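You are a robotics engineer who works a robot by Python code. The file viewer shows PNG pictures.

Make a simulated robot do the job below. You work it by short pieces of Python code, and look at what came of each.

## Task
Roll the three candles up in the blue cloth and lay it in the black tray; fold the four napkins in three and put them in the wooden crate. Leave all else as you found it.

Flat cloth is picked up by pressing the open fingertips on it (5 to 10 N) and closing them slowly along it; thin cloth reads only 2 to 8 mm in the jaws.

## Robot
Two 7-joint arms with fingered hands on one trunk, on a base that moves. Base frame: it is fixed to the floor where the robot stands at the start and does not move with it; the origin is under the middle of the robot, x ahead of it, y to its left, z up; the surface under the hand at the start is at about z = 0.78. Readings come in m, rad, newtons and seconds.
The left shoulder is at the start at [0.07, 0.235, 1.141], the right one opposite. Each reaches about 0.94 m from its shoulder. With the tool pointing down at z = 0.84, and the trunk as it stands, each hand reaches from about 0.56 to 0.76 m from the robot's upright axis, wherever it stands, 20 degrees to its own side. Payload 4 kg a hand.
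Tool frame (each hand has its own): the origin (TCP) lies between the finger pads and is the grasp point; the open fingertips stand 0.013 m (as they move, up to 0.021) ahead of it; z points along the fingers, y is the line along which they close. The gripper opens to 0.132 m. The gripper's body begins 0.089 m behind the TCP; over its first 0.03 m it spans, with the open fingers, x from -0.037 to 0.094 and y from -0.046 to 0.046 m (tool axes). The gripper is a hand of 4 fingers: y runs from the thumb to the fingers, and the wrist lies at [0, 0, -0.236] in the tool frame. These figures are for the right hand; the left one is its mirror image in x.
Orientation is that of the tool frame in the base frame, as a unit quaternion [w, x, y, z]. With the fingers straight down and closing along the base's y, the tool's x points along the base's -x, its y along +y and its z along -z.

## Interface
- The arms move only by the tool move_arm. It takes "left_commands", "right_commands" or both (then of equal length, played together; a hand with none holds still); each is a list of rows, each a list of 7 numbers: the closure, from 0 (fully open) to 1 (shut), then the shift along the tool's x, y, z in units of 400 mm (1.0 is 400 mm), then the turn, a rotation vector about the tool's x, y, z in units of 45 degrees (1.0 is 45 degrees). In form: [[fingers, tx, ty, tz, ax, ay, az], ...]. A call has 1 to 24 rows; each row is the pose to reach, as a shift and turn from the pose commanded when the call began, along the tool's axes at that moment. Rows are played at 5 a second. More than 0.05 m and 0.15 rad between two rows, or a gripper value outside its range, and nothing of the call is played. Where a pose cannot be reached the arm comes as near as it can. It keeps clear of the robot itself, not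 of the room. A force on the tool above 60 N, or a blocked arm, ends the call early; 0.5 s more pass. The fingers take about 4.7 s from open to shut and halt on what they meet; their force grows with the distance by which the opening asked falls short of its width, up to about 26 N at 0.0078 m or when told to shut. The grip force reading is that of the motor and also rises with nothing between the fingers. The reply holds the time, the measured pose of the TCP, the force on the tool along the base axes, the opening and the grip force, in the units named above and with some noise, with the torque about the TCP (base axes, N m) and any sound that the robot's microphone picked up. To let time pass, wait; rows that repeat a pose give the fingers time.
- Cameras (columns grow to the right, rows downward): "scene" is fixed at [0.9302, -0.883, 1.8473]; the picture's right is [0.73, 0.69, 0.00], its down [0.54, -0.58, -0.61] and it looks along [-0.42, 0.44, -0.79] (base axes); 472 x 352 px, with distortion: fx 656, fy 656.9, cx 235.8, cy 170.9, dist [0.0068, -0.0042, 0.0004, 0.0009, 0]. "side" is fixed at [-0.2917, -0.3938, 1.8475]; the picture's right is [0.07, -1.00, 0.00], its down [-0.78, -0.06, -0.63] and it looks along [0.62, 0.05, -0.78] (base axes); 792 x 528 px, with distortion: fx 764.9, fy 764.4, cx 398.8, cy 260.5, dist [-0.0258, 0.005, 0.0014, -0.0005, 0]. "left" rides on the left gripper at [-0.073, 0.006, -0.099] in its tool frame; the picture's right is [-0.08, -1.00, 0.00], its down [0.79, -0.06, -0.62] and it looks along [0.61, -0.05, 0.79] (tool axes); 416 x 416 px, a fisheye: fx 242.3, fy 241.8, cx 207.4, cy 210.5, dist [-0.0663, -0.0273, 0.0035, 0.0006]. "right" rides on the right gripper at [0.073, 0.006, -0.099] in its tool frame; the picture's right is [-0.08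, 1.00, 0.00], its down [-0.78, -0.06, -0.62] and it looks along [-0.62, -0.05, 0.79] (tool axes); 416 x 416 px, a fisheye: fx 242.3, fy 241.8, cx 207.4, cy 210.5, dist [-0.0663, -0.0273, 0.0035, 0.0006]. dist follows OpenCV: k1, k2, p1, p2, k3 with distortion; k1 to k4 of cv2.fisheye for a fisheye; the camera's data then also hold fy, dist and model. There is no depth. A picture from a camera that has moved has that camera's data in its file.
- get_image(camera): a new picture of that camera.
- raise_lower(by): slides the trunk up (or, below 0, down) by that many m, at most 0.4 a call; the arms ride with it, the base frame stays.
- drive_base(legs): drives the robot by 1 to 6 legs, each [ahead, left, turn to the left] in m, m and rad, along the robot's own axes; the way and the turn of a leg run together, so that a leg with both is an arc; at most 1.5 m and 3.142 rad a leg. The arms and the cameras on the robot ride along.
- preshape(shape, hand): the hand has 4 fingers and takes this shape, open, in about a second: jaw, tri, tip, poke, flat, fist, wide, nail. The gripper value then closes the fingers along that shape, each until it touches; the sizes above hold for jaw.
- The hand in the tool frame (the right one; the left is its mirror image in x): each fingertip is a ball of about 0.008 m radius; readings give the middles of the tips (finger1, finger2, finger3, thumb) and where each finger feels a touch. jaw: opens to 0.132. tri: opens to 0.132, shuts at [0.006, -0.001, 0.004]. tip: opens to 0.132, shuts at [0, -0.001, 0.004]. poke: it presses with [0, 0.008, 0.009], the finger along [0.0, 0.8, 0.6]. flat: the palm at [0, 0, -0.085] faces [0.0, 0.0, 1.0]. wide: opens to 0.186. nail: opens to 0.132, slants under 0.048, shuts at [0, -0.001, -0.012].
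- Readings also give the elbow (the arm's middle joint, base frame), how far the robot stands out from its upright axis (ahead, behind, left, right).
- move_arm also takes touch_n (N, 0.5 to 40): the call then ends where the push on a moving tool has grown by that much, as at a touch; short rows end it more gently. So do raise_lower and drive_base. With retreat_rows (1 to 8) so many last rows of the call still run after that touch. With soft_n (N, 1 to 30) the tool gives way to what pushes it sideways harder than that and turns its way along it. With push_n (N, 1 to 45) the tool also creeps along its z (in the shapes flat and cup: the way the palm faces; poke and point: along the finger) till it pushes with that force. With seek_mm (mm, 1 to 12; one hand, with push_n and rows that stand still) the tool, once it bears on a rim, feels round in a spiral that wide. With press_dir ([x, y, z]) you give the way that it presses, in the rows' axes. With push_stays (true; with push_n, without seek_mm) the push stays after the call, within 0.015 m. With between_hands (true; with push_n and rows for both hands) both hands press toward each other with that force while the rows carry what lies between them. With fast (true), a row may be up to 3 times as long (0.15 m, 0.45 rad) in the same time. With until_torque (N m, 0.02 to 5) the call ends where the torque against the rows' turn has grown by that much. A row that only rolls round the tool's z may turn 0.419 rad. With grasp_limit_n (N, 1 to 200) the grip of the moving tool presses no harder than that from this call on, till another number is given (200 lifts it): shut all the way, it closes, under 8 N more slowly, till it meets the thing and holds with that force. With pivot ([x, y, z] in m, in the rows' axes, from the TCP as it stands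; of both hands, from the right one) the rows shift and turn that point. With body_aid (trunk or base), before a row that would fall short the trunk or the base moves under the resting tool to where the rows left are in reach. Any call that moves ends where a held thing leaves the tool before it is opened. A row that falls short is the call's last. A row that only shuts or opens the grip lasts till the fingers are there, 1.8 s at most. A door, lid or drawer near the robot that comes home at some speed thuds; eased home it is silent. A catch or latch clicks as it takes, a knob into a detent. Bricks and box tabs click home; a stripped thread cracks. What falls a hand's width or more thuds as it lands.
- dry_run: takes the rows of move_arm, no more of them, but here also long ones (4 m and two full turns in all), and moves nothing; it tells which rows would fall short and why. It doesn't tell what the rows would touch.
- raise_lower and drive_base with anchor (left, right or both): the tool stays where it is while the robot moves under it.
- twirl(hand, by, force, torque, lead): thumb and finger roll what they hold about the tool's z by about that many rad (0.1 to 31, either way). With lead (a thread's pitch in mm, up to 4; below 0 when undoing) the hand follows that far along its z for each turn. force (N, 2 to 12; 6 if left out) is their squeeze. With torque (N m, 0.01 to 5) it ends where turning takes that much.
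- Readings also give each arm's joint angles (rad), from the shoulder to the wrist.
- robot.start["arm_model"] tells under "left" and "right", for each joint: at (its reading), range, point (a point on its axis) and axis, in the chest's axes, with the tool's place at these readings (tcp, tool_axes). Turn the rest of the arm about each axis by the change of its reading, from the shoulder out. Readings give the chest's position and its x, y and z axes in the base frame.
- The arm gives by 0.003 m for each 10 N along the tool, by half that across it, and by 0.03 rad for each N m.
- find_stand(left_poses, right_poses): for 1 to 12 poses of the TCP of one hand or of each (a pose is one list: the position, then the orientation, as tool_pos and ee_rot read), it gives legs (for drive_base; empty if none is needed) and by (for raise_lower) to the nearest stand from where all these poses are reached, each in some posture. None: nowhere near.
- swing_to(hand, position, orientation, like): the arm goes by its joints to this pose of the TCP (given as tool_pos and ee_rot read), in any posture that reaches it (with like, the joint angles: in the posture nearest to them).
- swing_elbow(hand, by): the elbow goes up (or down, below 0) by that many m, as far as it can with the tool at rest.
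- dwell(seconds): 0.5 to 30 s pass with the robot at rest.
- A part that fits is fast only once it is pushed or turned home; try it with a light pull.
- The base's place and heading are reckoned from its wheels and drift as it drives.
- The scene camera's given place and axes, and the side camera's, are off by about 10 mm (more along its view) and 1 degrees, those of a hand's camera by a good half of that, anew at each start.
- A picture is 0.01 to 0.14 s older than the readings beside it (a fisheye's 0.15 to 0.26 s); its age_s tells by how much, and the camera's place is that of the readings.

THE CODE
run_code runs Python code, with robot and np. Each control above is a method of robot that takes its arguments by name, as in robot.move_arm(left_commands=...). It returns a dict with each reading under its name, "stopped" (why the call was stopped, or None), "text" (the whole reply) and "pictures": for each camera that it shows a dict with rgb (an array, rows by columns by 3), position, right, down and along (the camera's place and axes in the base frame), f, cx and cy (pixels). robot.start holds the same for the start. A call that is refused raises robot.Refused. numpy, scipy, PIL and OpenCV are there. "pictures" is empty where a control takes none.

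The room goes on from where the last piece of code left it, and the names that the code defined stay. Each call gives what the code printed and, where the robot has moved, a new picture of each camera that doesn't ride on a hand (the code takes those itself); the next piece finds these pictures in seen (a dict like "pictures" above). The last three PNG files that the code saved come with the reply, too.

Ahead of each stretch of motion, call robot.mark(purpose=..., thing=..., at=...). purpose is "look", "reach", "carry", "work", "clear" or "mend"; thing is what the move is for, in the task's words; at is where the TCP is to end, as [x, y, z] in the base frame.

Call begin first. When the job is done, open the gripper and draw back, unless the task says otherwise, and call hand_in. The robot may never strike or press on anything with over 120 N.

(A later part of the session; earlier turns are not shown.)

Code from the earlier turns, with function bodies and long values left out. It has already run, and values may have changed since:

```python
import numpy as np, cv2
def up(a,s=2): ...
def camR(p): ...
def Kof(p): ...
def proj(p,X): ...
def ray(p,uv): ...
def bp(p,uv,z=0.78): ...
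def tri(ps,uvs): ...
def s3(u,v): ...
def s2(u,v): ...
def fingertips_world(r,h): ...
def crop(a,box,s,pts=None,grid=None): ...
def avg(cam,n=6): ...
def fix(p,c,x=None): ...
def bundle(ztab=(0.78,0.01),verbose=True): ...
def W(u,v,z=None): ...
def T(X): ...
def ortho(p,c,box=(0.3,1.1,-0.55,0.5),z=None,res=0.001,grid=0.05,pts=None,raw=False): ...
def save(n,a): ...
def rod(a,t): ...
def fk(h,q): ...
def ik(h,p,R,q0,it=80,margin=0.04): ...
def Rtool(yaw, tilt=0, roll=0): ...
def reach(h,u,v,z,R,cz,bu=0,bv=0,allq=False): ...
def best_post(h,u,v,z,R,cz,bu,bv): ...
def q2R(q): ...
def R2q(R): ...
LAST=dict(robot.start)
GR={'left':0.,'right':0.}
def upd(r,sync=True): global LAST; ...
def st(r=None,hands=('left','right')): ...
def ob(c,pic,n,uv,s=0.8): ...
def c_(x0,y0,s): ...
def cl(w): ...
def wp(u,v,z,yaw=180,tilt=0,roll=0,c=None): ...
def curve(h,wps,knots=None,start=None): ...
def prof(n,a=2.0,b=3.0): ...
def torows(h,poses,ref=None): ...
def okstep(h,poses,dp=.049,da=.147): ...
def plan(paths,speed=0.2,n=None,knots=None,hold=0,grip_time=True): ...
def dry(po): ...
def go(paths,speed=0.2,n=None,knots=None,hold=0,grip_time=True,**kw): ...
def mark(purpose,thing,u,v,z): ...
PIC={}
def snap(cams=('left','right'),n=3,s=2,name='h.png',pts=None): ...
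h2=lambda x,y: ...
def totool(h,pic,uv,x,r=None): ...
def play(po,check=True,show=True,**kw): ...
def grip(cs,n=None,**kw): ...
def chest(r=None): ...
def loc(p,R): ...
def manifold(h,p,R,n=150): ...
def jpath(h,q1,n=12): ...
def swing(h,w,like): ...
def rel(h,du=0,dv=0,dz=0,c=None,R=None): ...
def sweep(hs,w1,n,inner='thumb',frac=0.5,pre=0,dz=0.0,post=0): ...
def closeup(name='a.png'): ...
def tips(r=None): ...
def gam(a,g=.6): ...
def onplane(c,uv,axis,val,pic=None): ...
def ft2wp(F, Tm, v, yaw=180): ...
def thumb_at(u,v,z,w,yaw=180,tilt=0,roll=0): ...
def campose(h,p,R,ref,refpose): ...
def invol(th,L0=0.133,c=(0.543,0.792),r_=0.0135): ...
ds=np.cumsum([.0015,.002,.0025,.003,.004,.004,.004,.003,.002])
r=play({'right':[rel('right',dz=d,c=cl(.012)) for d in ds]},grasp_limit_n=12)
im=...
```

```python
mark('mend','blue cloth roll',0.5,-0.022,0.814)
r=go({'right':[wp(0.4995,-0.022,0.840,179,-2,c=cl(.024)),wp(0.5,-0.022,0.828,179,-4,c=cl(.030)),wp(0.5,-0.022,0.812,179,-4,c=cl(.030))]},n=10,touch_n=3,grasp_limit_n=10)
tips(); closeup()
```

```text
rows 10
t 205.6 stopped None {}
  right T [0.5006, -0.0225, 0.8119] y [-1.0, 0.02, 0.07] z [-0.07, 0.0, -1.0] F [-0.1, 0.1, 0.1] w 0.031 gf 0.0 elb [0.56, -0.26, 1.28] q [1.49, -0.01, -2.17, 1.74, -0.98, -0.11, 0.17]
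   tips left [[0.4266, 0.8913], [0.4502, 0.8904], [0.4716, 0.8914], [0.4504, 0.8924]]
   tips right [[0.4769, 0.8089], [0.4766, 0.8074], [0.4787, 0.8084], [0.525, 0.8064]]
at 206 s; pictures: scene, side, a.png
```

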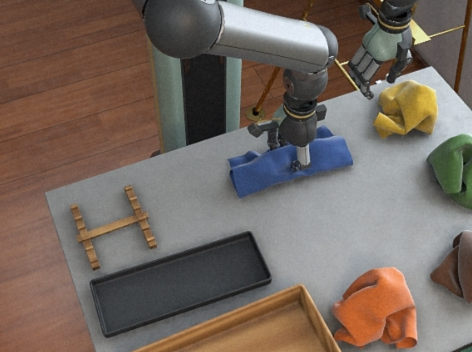

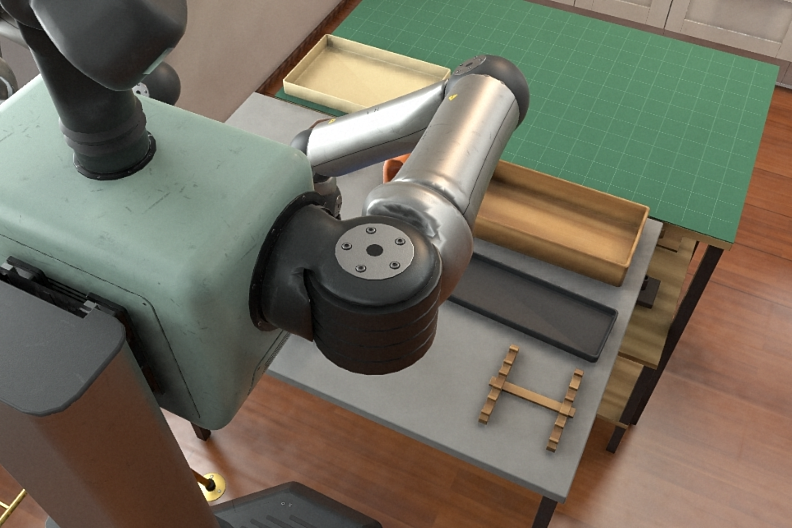

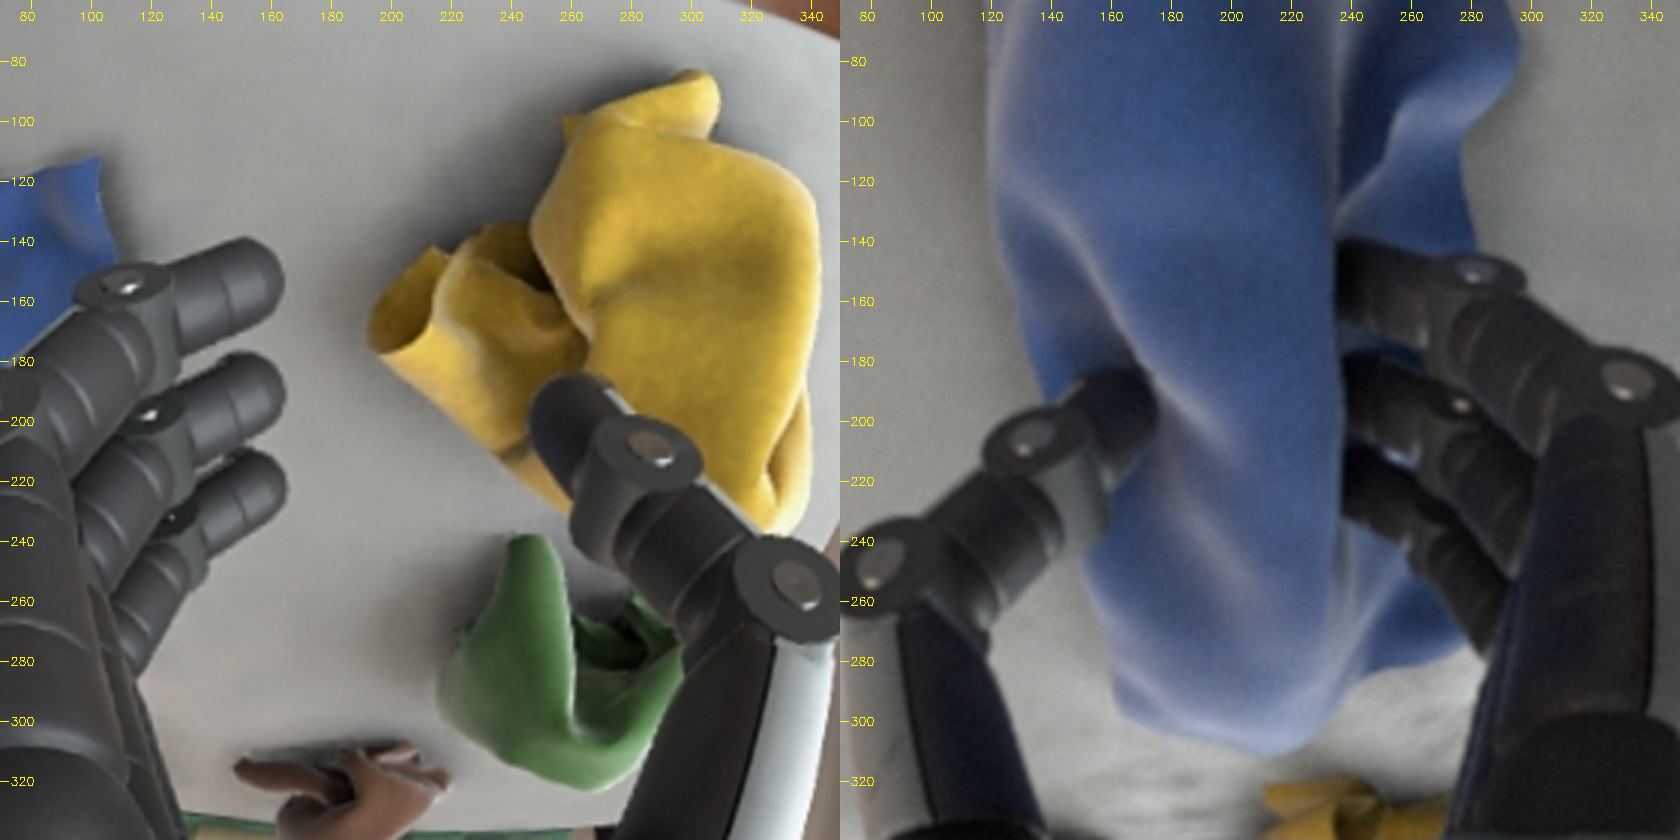

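```python
r=play({'right':[rel('right',c=cl(w)) for w in (.026,.022,.018,.013,.007,0)]},grasp_limit_n=10)
tips(); closeup(); print(r['right_moment'])
```

```text
rows 6
t 207.2 stopped None {}
  right T [0.5007, -0.0225, 0.8124] y [-1.0, 0.02, 0.07] z [-0.07, 0.0, -1.0] F [-0.3, -0.0, 1.2] w 0.026 gf 9.7 elb [0.56, -0.26, 1.28] q [1.49, -0.01, -2.17, 1.74, -0.98, -0.11, 0.17]
   tips left [[0.4265, 0.8913], [0.4501, 0.8904], [0.4715, 0.8914], [0.4504, 0.8924]]
   tips right [[0.4799, 0.8082], [0.4803, 0.8089], [0.482, 0.809], [0.5191, 0.8087]]
[-0.01, -0.07, 0.0]
at 207 s; pictures: scene, side, a.png
```

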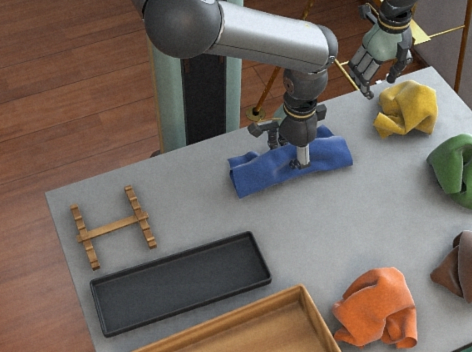

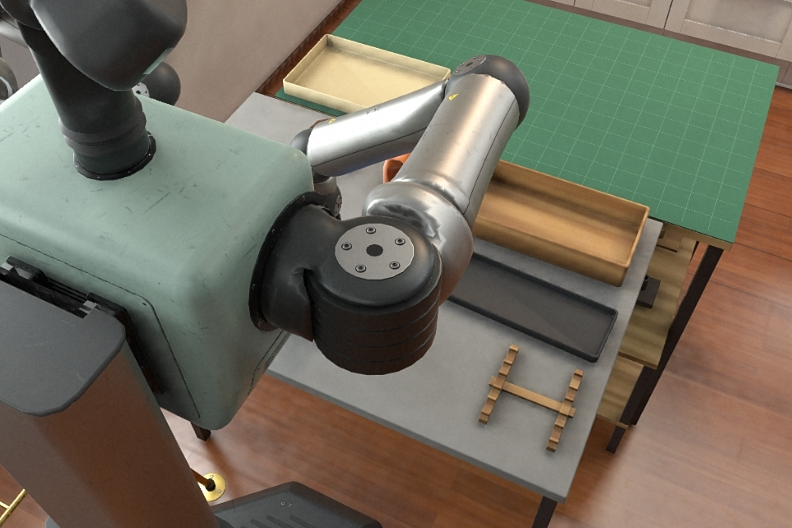

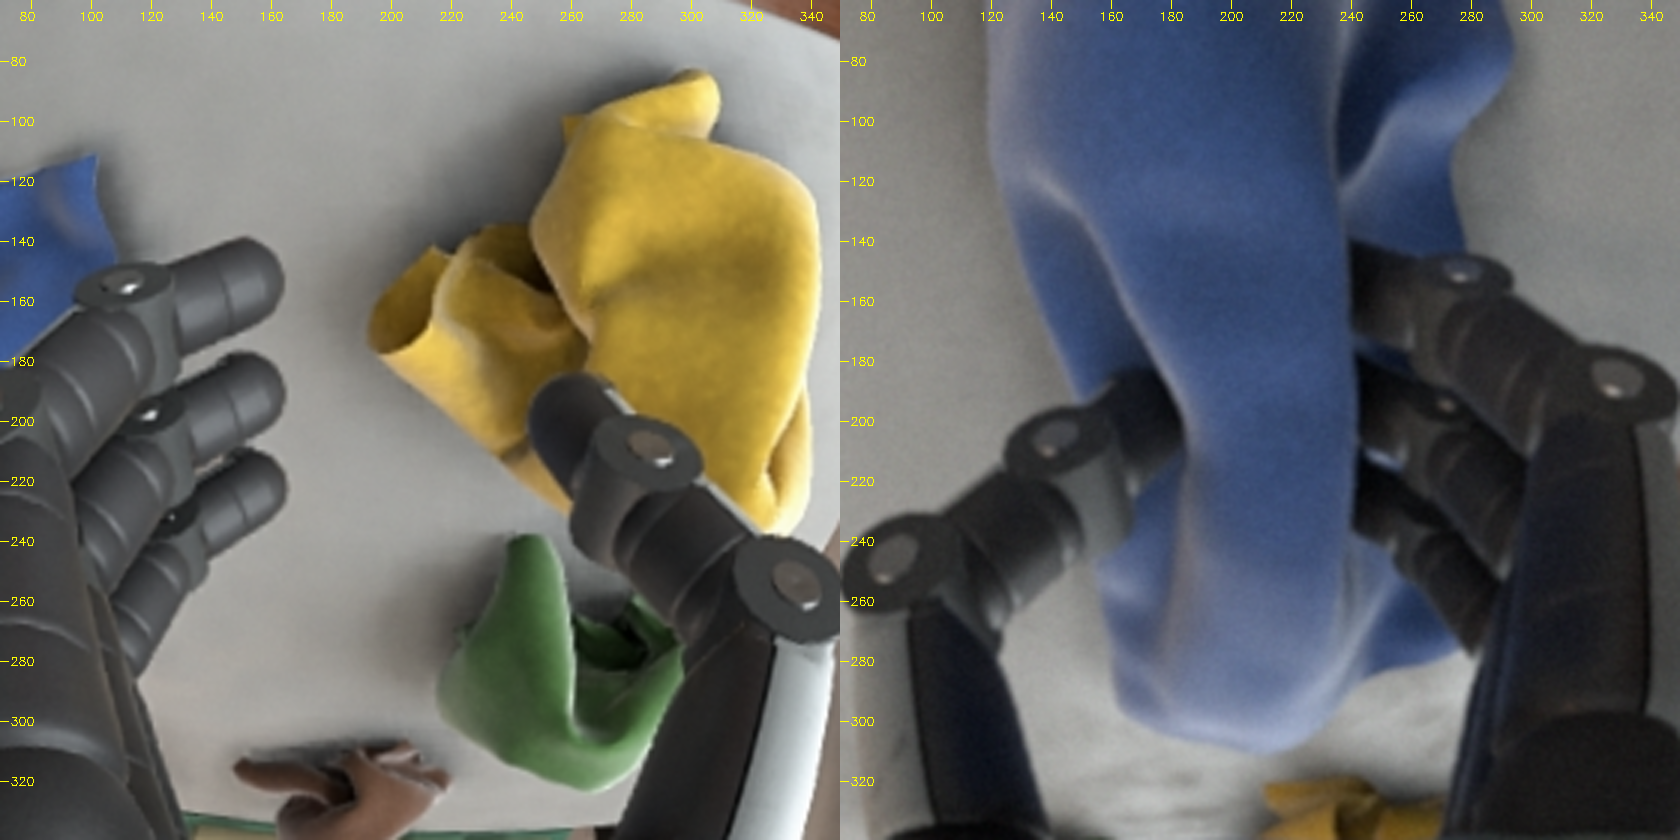

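```python
mark('carry','blue cloth roll',0.5,-0.022,0.834)
ds=np.cumsum([.0008,.001,.0012,.0014,.0016,.0018,.002,.002,.002,.002,.002,.002,.001])
r=play({'right':[rel('right',dz=d) for d in ds]})
tips(); closeup(); print(r['right_moment'])
PIC['scene']=avg('scene',8)
save('s.png',crop(PIC['scene']['rgb'],(200,100,380,220),7,grid=20))
```

```text
rows 13
t 210.1 stopped None {'right_touch': [None, None, None, [-0.0003, -0.01, 0.0037]]}
  right T [0.4999, -0.0234, 0.8329] y [-1.0, 0.02, 0.07] z [-0.07, 0.0, -1.0] F [-0.3, -0.0, -1.4] w 0.0226 gf 10.3 elb [0.56, -0.26, 1.3] q [1.53, 0.01, -2.14, 1.79, -1.0, -0.09, 0.2]
   tips left [[0.4266, 0.8913], [0.4502, 0.8904], [0.4716, 0.8914], [0.4505, 0.8924]]
   tips right [[0.4804, 0.8287], [0.4808, 0.8291], [0.4826, 0.8291], [0.5192, 0.8292]]
[-0.01, -0.07, -0.01]
at 211 s; pictures: scene, side, a.png, s.png
```

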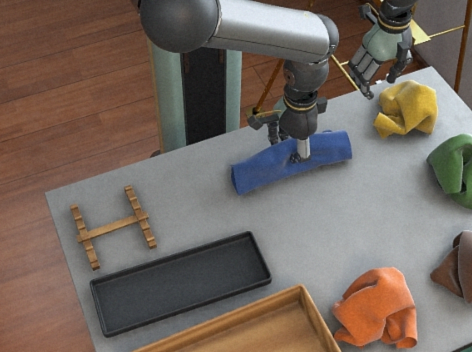

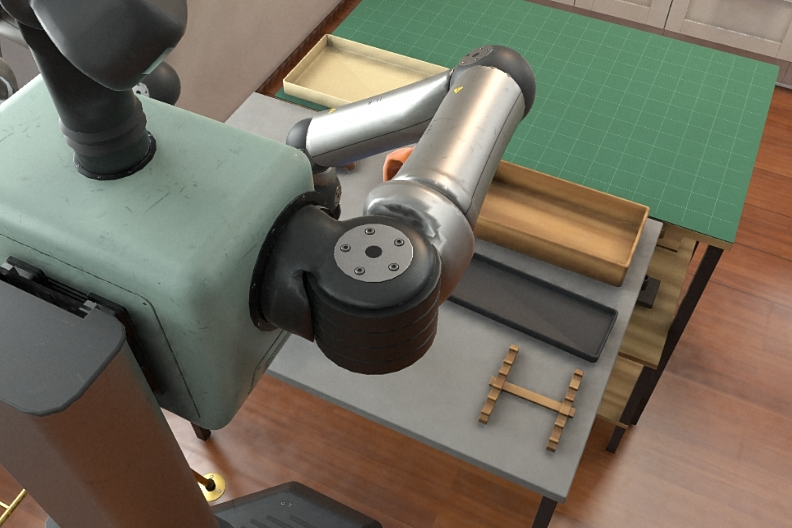

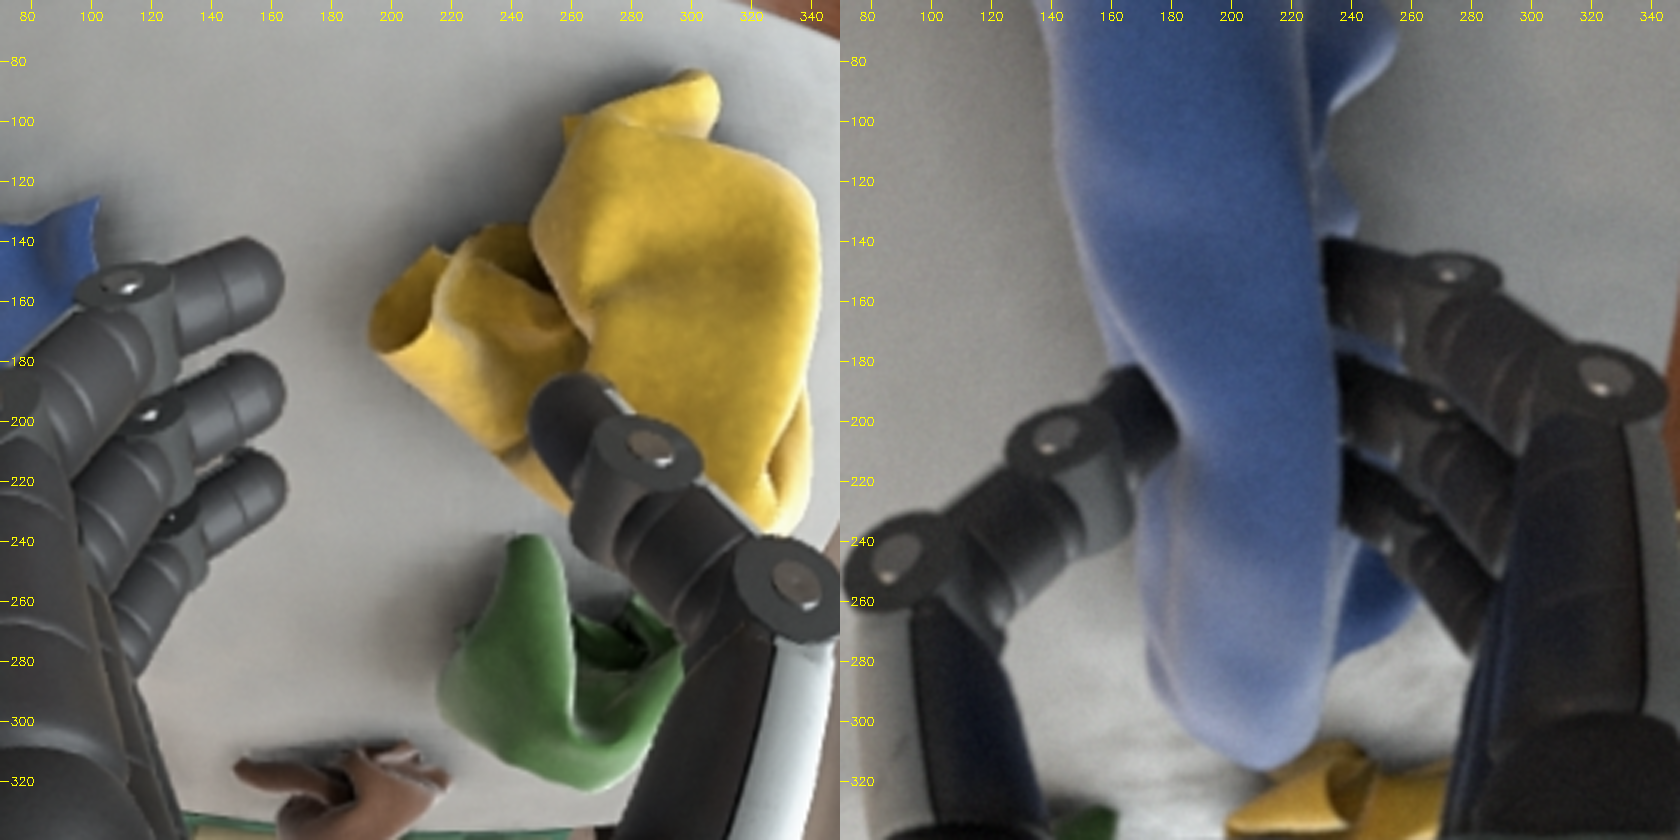

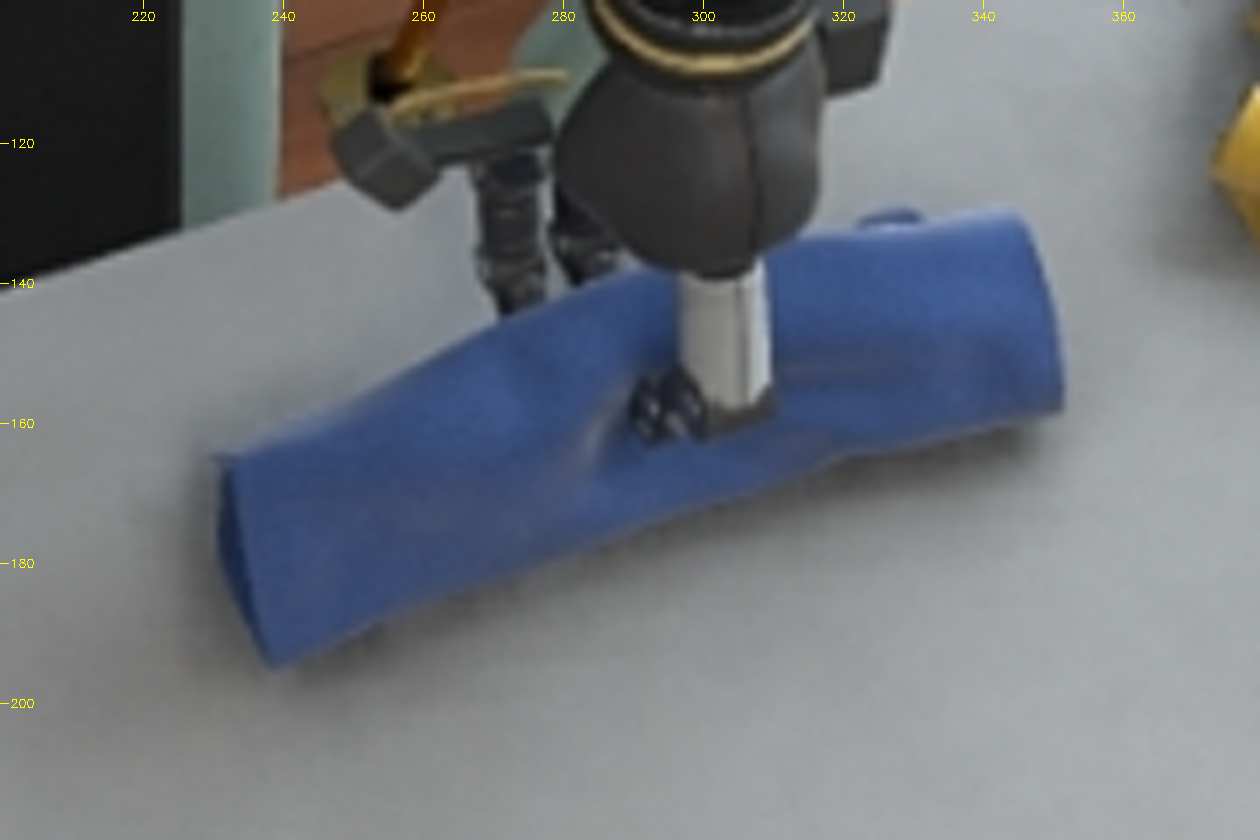

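```python
print(LAST['right_fingertips'])
ds=np.cumsum([.001,.002,.002,.002,.002,.002,.001])
r=play({'right':[rel('right',dz=d) for d in ds]})
tips(); closeup(); print(r['right_moment'],r['right_fingertips'])
PIC['scene']=avg('scene',8)
save('s.png',crop(PIC['scene']['rgb'],(200,100,380,220),7,grid=20))
```

```text
[[0.0224, 0.0187, 0.0054], [-0.0003, 0.0188, 0.0051], [-0.0228, 0.0174, 0.0051], [0.0, -0.0195, 0.0024]]
rows 7
t 212.3 stopped None {'right_touch': [None, None, None, [-0.0005, -0.0096, 0.0031]]}
  right T [0.5004, -0.0231, 0.8449] y [-1.0, 0.02, 0.07] z [-0.07, 0.0, -1.0] F [-0.4, -0.1, -2.1] w 0.0226 gf 9.9 elb [0.56, -0.26, 1.3] q [1.55, 0.02, -2.12, 1.81, -1.02, -0.08, 0.21]
   tips left [[0.4266, 0.8912], [0.4502, 0.8903], [0.4716, 0.8913], [0.4505, 0.8923]]
   tips right [[0.4805, 0.8404], [0.4813, 0.8411], [0.4831, 0.8411], [0.5197, 0.8412]]
[0.0, -0.06, 0.0] [[0.0224, 0.0192, 0.0057], [-0.0003, 0.0188, 0.0051], [-0.0228, 0.0174, 0.0051], [0.0, -0.0195, 0.0024]]
at 213 s; pictures: scene, side, a.png, s.png
```

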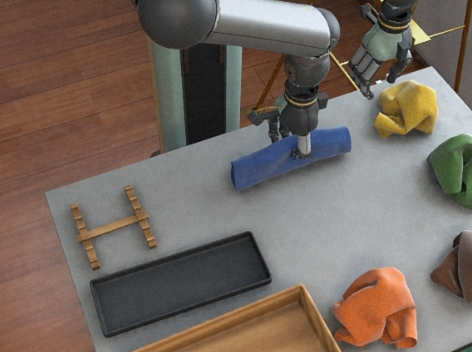

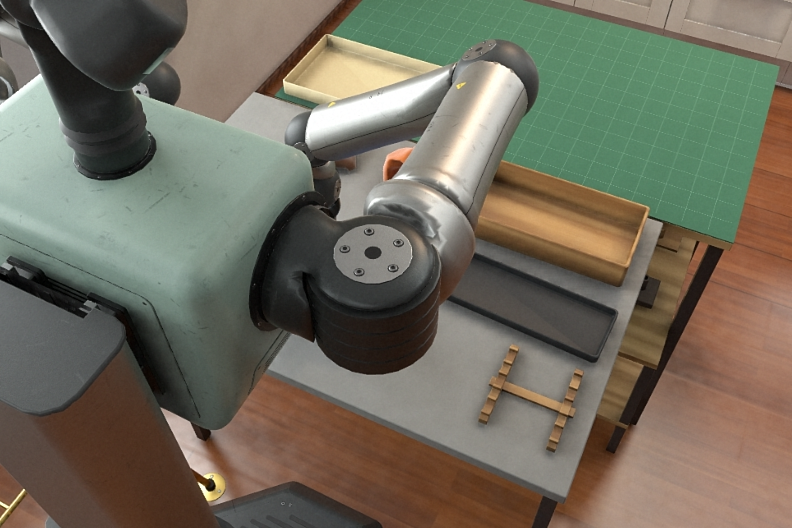

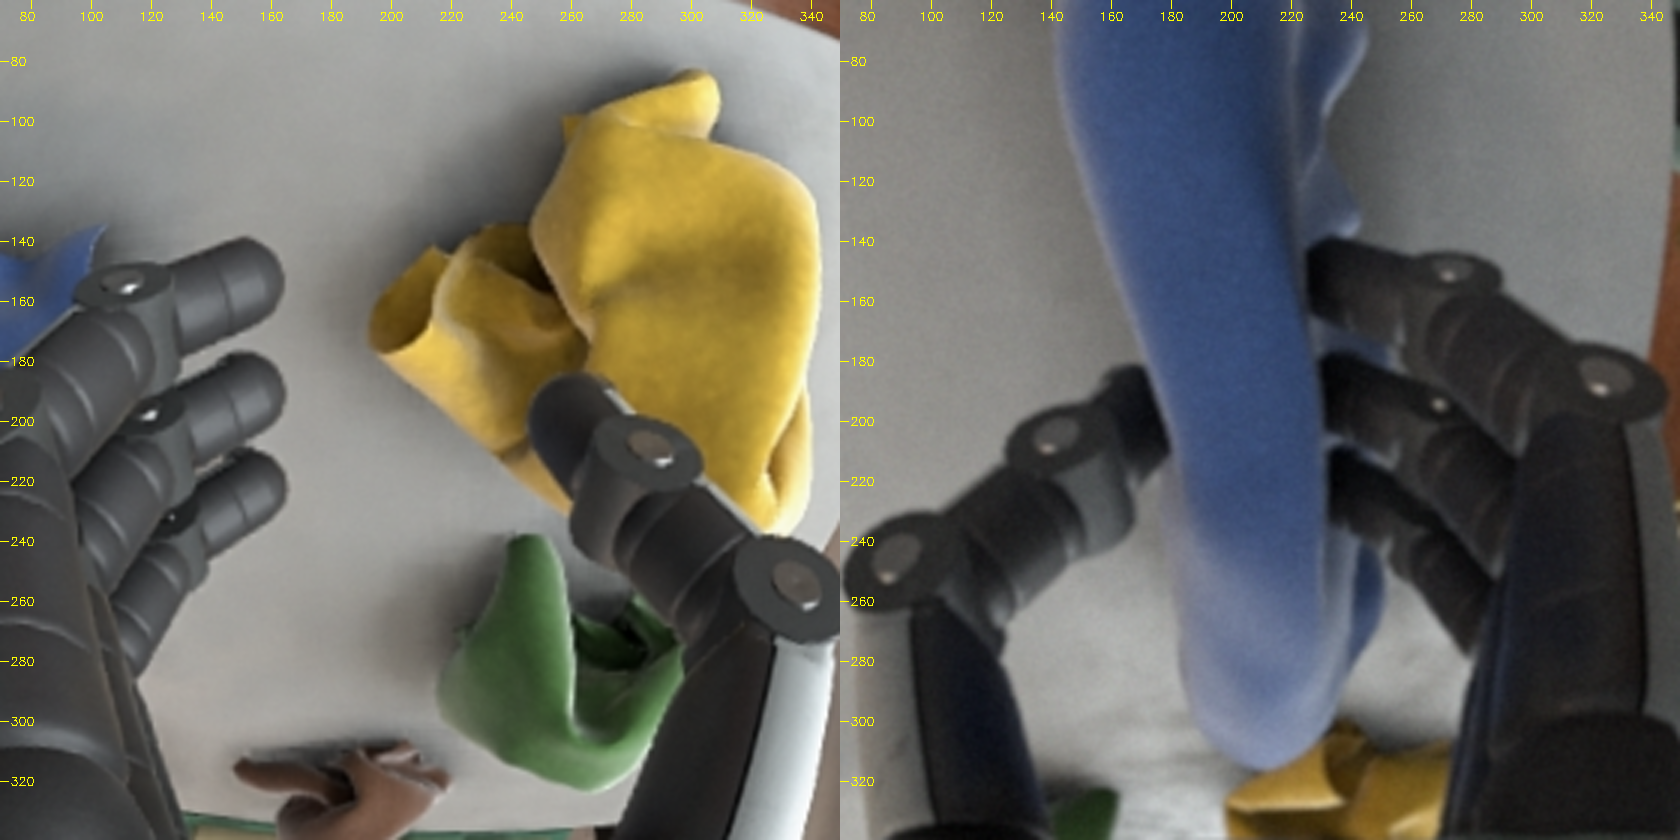

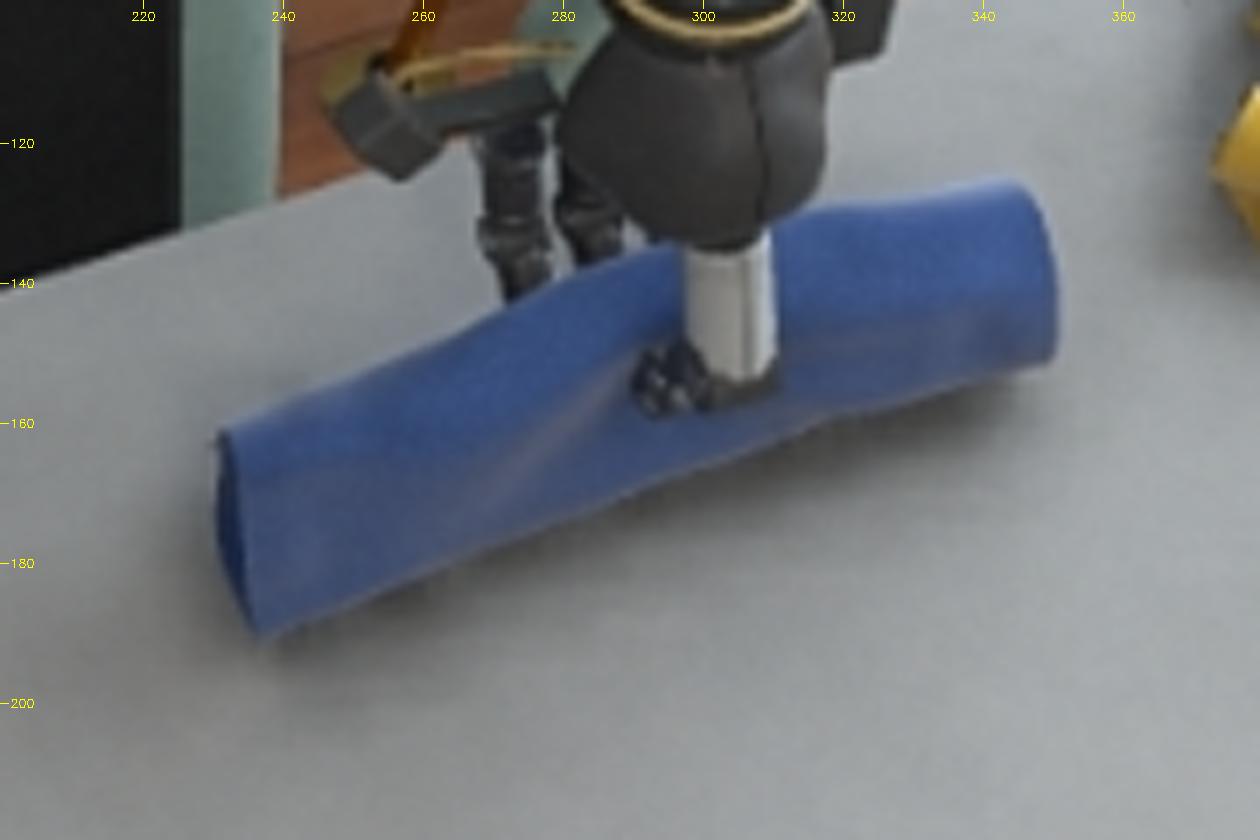

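```python
mark('carry','blue cloth roll',0.688,-0.32,0.868)
r=go({'right':[wp(0.52,-0.035,0.872,179,-4),wp(0.61,-0.14,0.882,179,-4),wp(0.68,-0.28,0.878,179.5,-4),wp(0.688,-0.32,0.868,179.5,-4)]},speed=.14)
tips(); snap(n=3); print(r['right_moment'],r['right_fingertips'])
PIC['scene']=avg('scene',6)
save('s.png',crop(PIC['scene']['rgb'],(70,200,300,352),6,grid=20))
```

```text
rows 16
t 217.8 stopped None {'right_touch': [None, None, None, [0.0005, -0.0097, 0.0028]]}
  right T [0.6883, -0.3206, 0.8685] y [-1.0, 0.01, 0.07] z [-0.07, -0.0, -1.0] F [-0.1, -0.2, -2.0] w 0.0223 gf 10.1 elb [0.51, -0.47, 1.33] q [1.64, 0.62, -2.18, 1.49, -1.05, 0.15, -0.68]
   tips left [[0.4268, 0.8917], [0.4504, 0.8908], [0.4718, 0.8919], [0.4506, 0.893]]
   tips right [[0.6686, 0.8642], [0.6692, 0.8647], [0.6707, 0.8645], [0.7076, 0.8647]]
[0.01, -0.05, 0.0] [[0.0224, 0.0192, 0.0057], [-0.0003, 0.0188, 0.0051], [-0.0228, 0.0174, 0.0051], [0.0, -0.0195, 0.0024]]
at 224 s; pictures: scene, side, h.png, s.png
```

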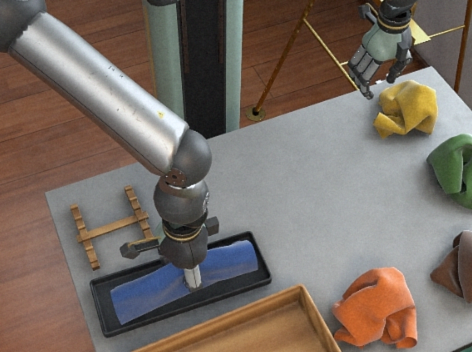

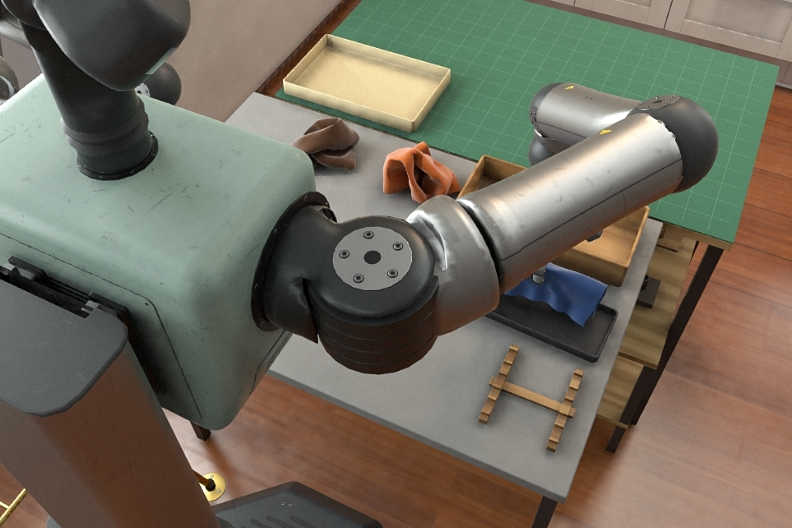

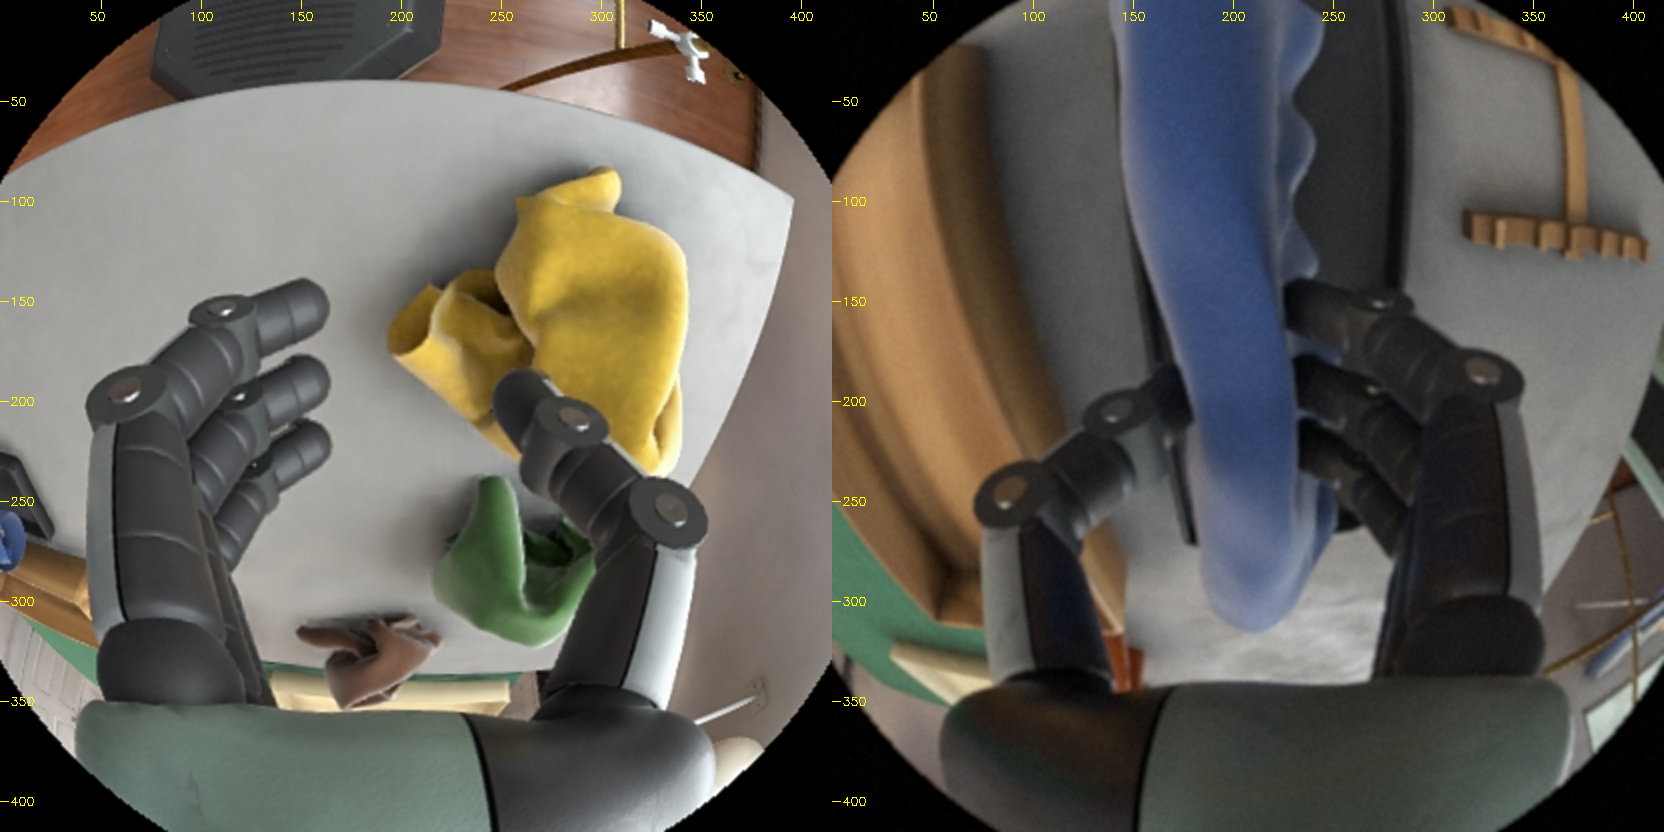

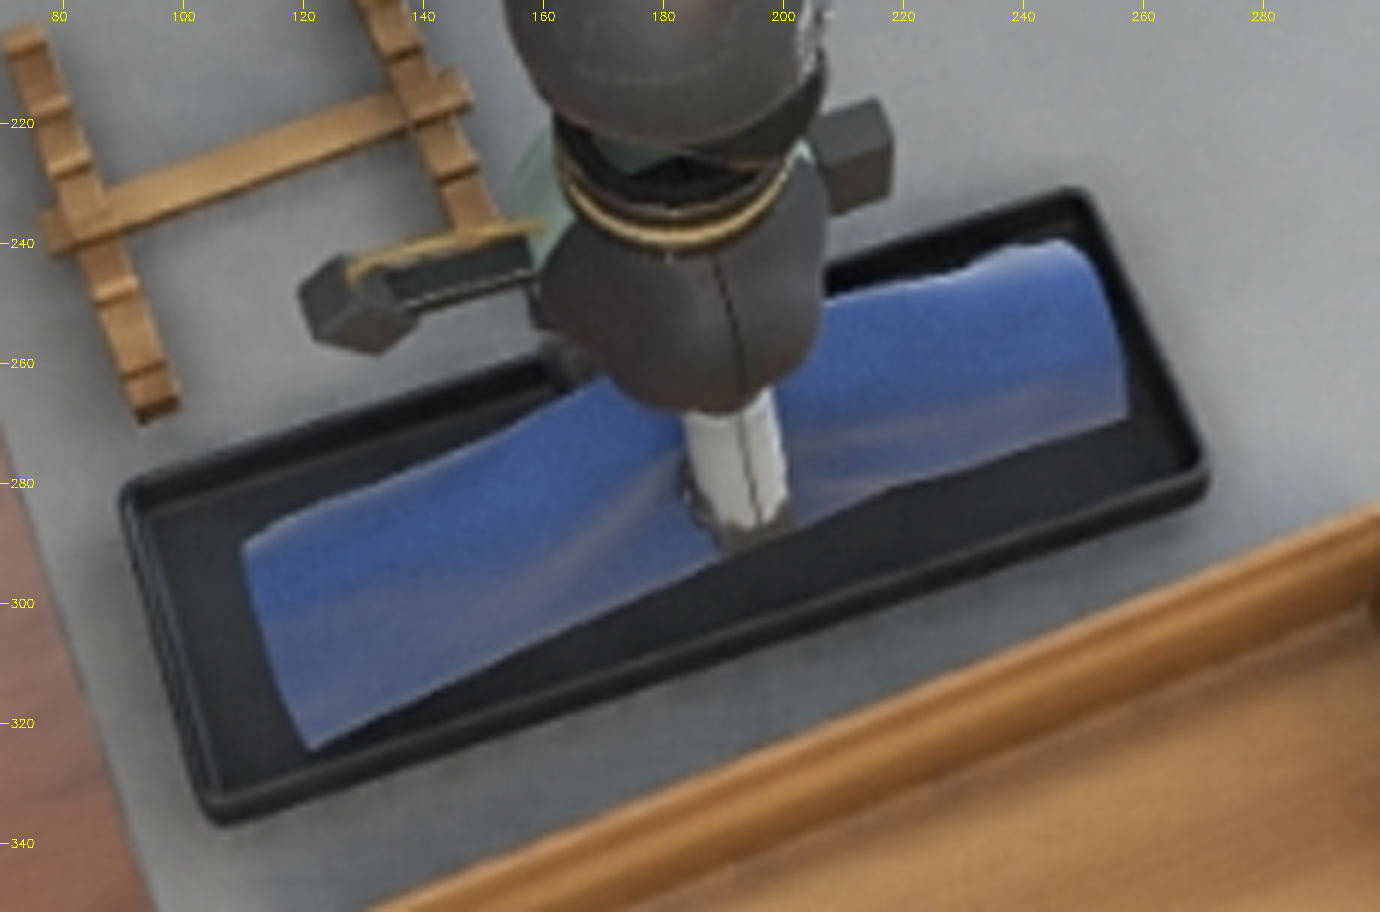

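```python
mark('carry','blue cloth roll',0.652,-0.32,0.812)
r=go({'right':[wp(0.684,-0.32,0.846,176.5,-4),wp(0.668,-0.32,0.831,176.5,-4),wp(0.653,-0.32,0.813,177,-4)]},n=13,touch_n=5)
tips(); snap(n=2); print(r['right_moment'],r['right_fingertips'])
PIC['scene']=avg('scene',4)
save('s.png',crop(PIC['scene']['rgb'],(70,200,300,352),6,grid=20))
```

```text
>> ["stopped in row 12 (right hand): the force on the tool changed by as much as was asked; the commanded pose now lies on the row's line, as far along as the tool got"]
rows 13
t 228.8 stopped stopped in row 12 (right hand): the force on the tool changed by as much as was asked; the commanded pose now lies on the row's line, as far along as the tool got {'right_touch': [None, None, None, [-0.0001, -0.0096, 0.0027]]}
  right T [0.658, -0.3202, 0.82] y [-1.0, 0.05, 0.07] z [-0.07, 0.01, -1.0] F [-0.7, -0.1, 0.3] w 0.0226 gf 10.0 elb [0.5, -0.47, 1.3] q [1.54, 0.65, -2.18, 1.52, -0.98, 0.06, -0.63]
   tips left [[0.4267, 0.8916], [0.4503, 0.8907], [0.4717, 0.8918], [0.4505, 0.8929]]
   tips right [[0.6364, 0.8156], [0.6389, 0.8163], [0.6415, 0.8162], [0.6772, 0.8162]]
[-0.02, -0.08, -0.01] [[0.0222, 0.02, 0.0058], [-0.0003, 0.0188, 0.0051], [-0.0228, 0.0174, 0.0051], [0.0, -0.0195, 0.0024]]
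at 229 s; pictures: scene, side, h.png, s.png
```

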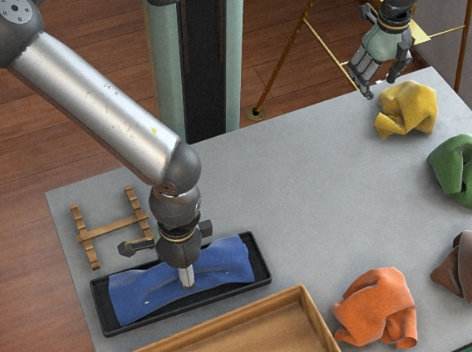

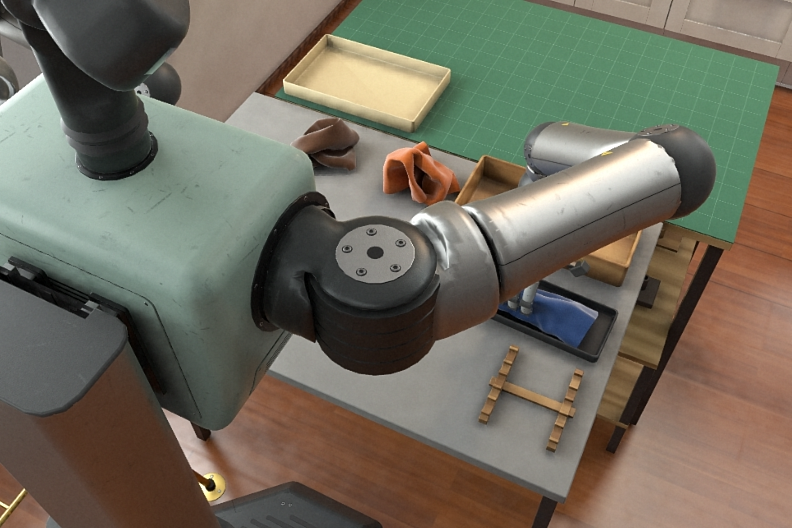

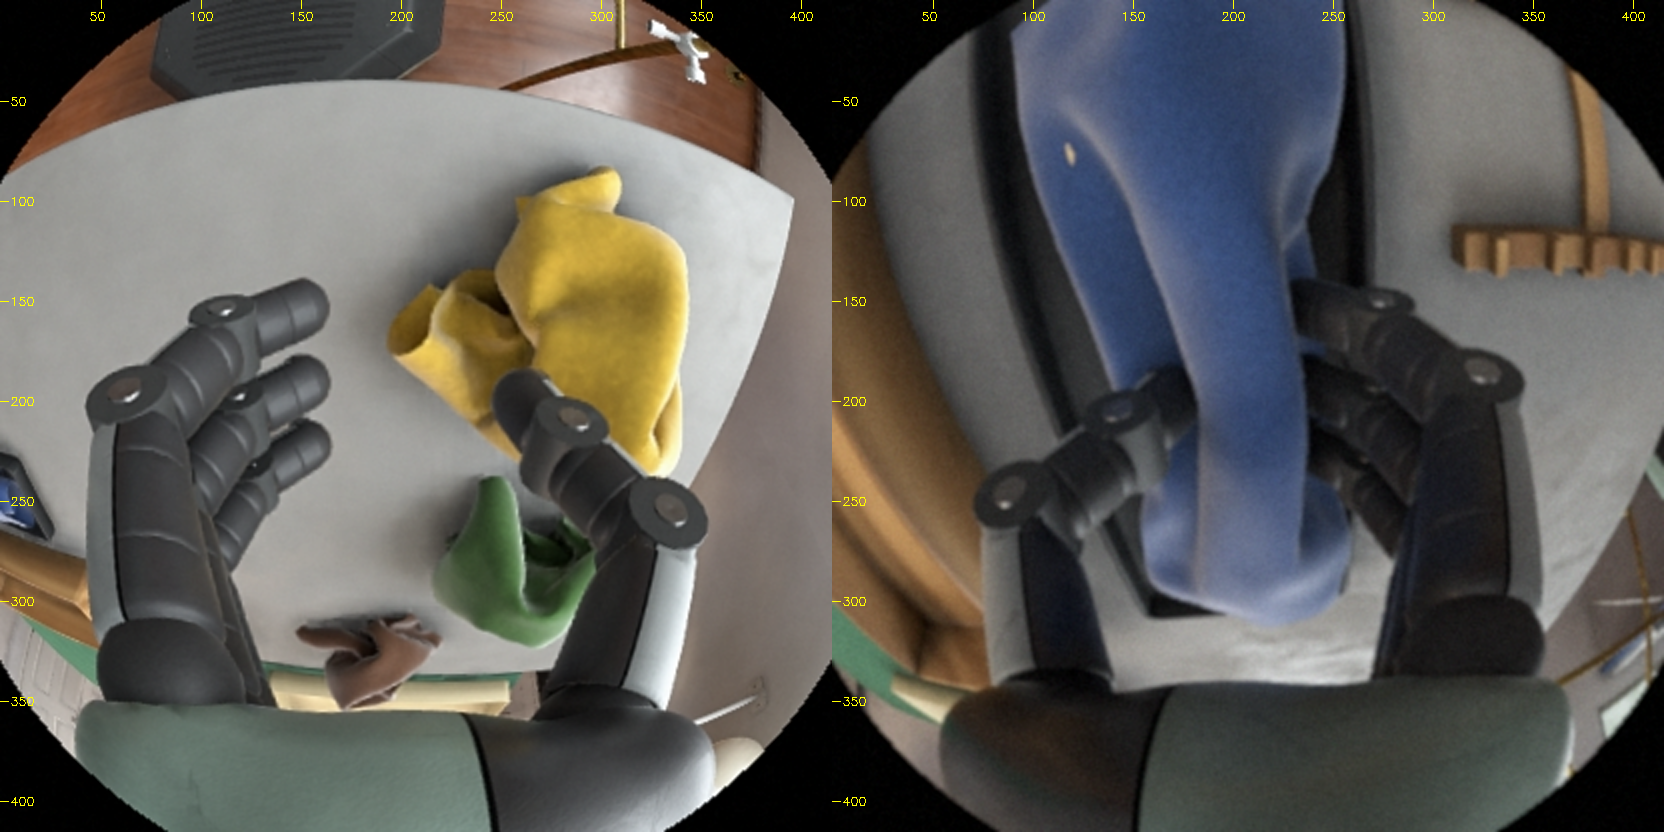

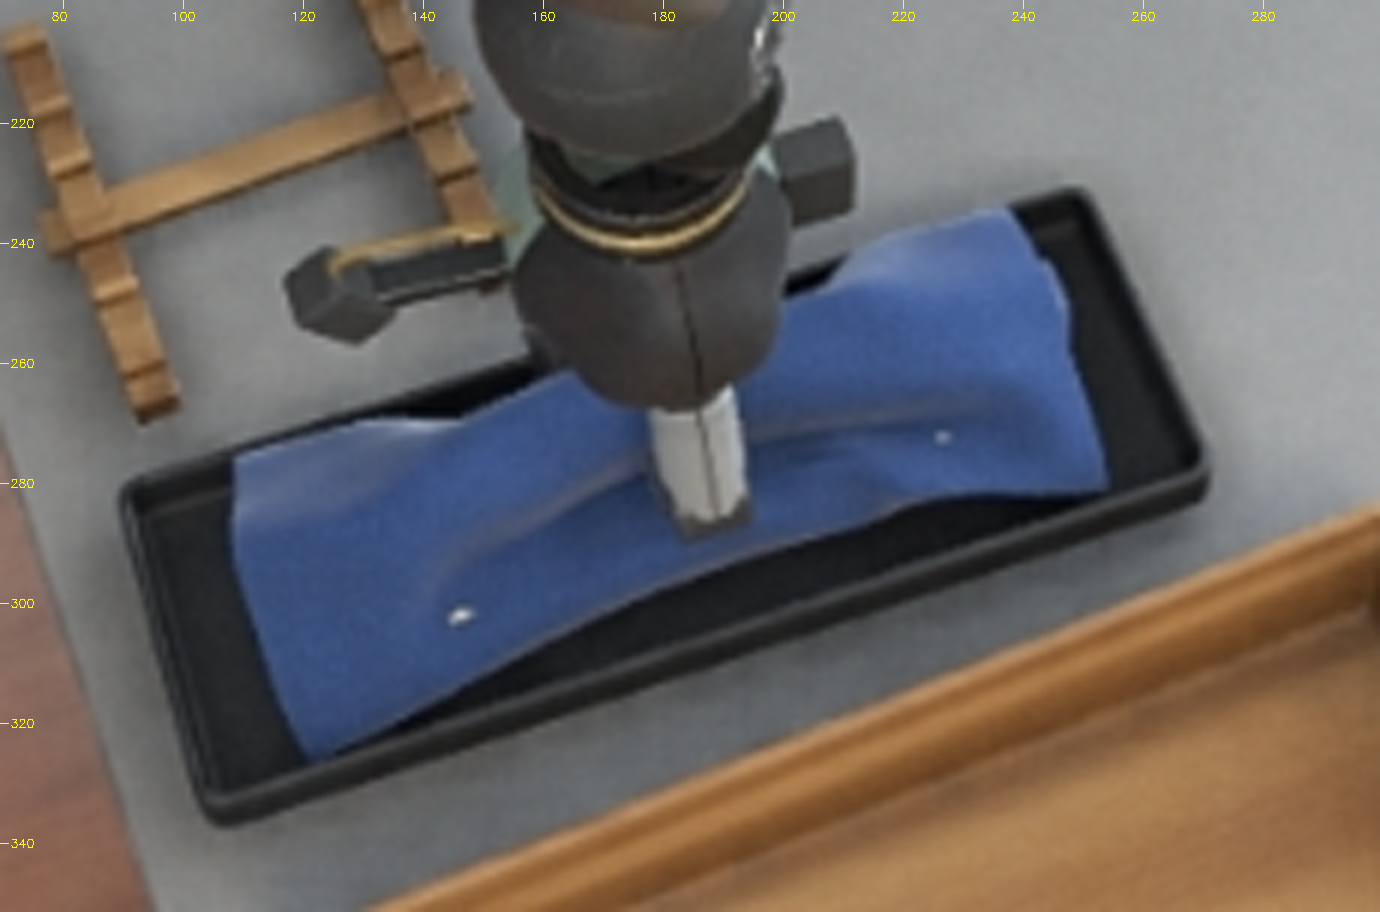

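```python
im=np.hstack([ortho(PIC['right'],'right',(0.59,0.74,-0.47,-0.17),z=z,res=.0004,grid=.02) for z in (0.797,)])
PIC['side']=avg('side',6)
save('o.png',gam(im,0.7))
save('a.png',gam(crop(PIC['side']['rgb'],(480,265,630,375),8,grid=20),.7))
```

```text
at 229 s; pictures: o.png, a.png
```

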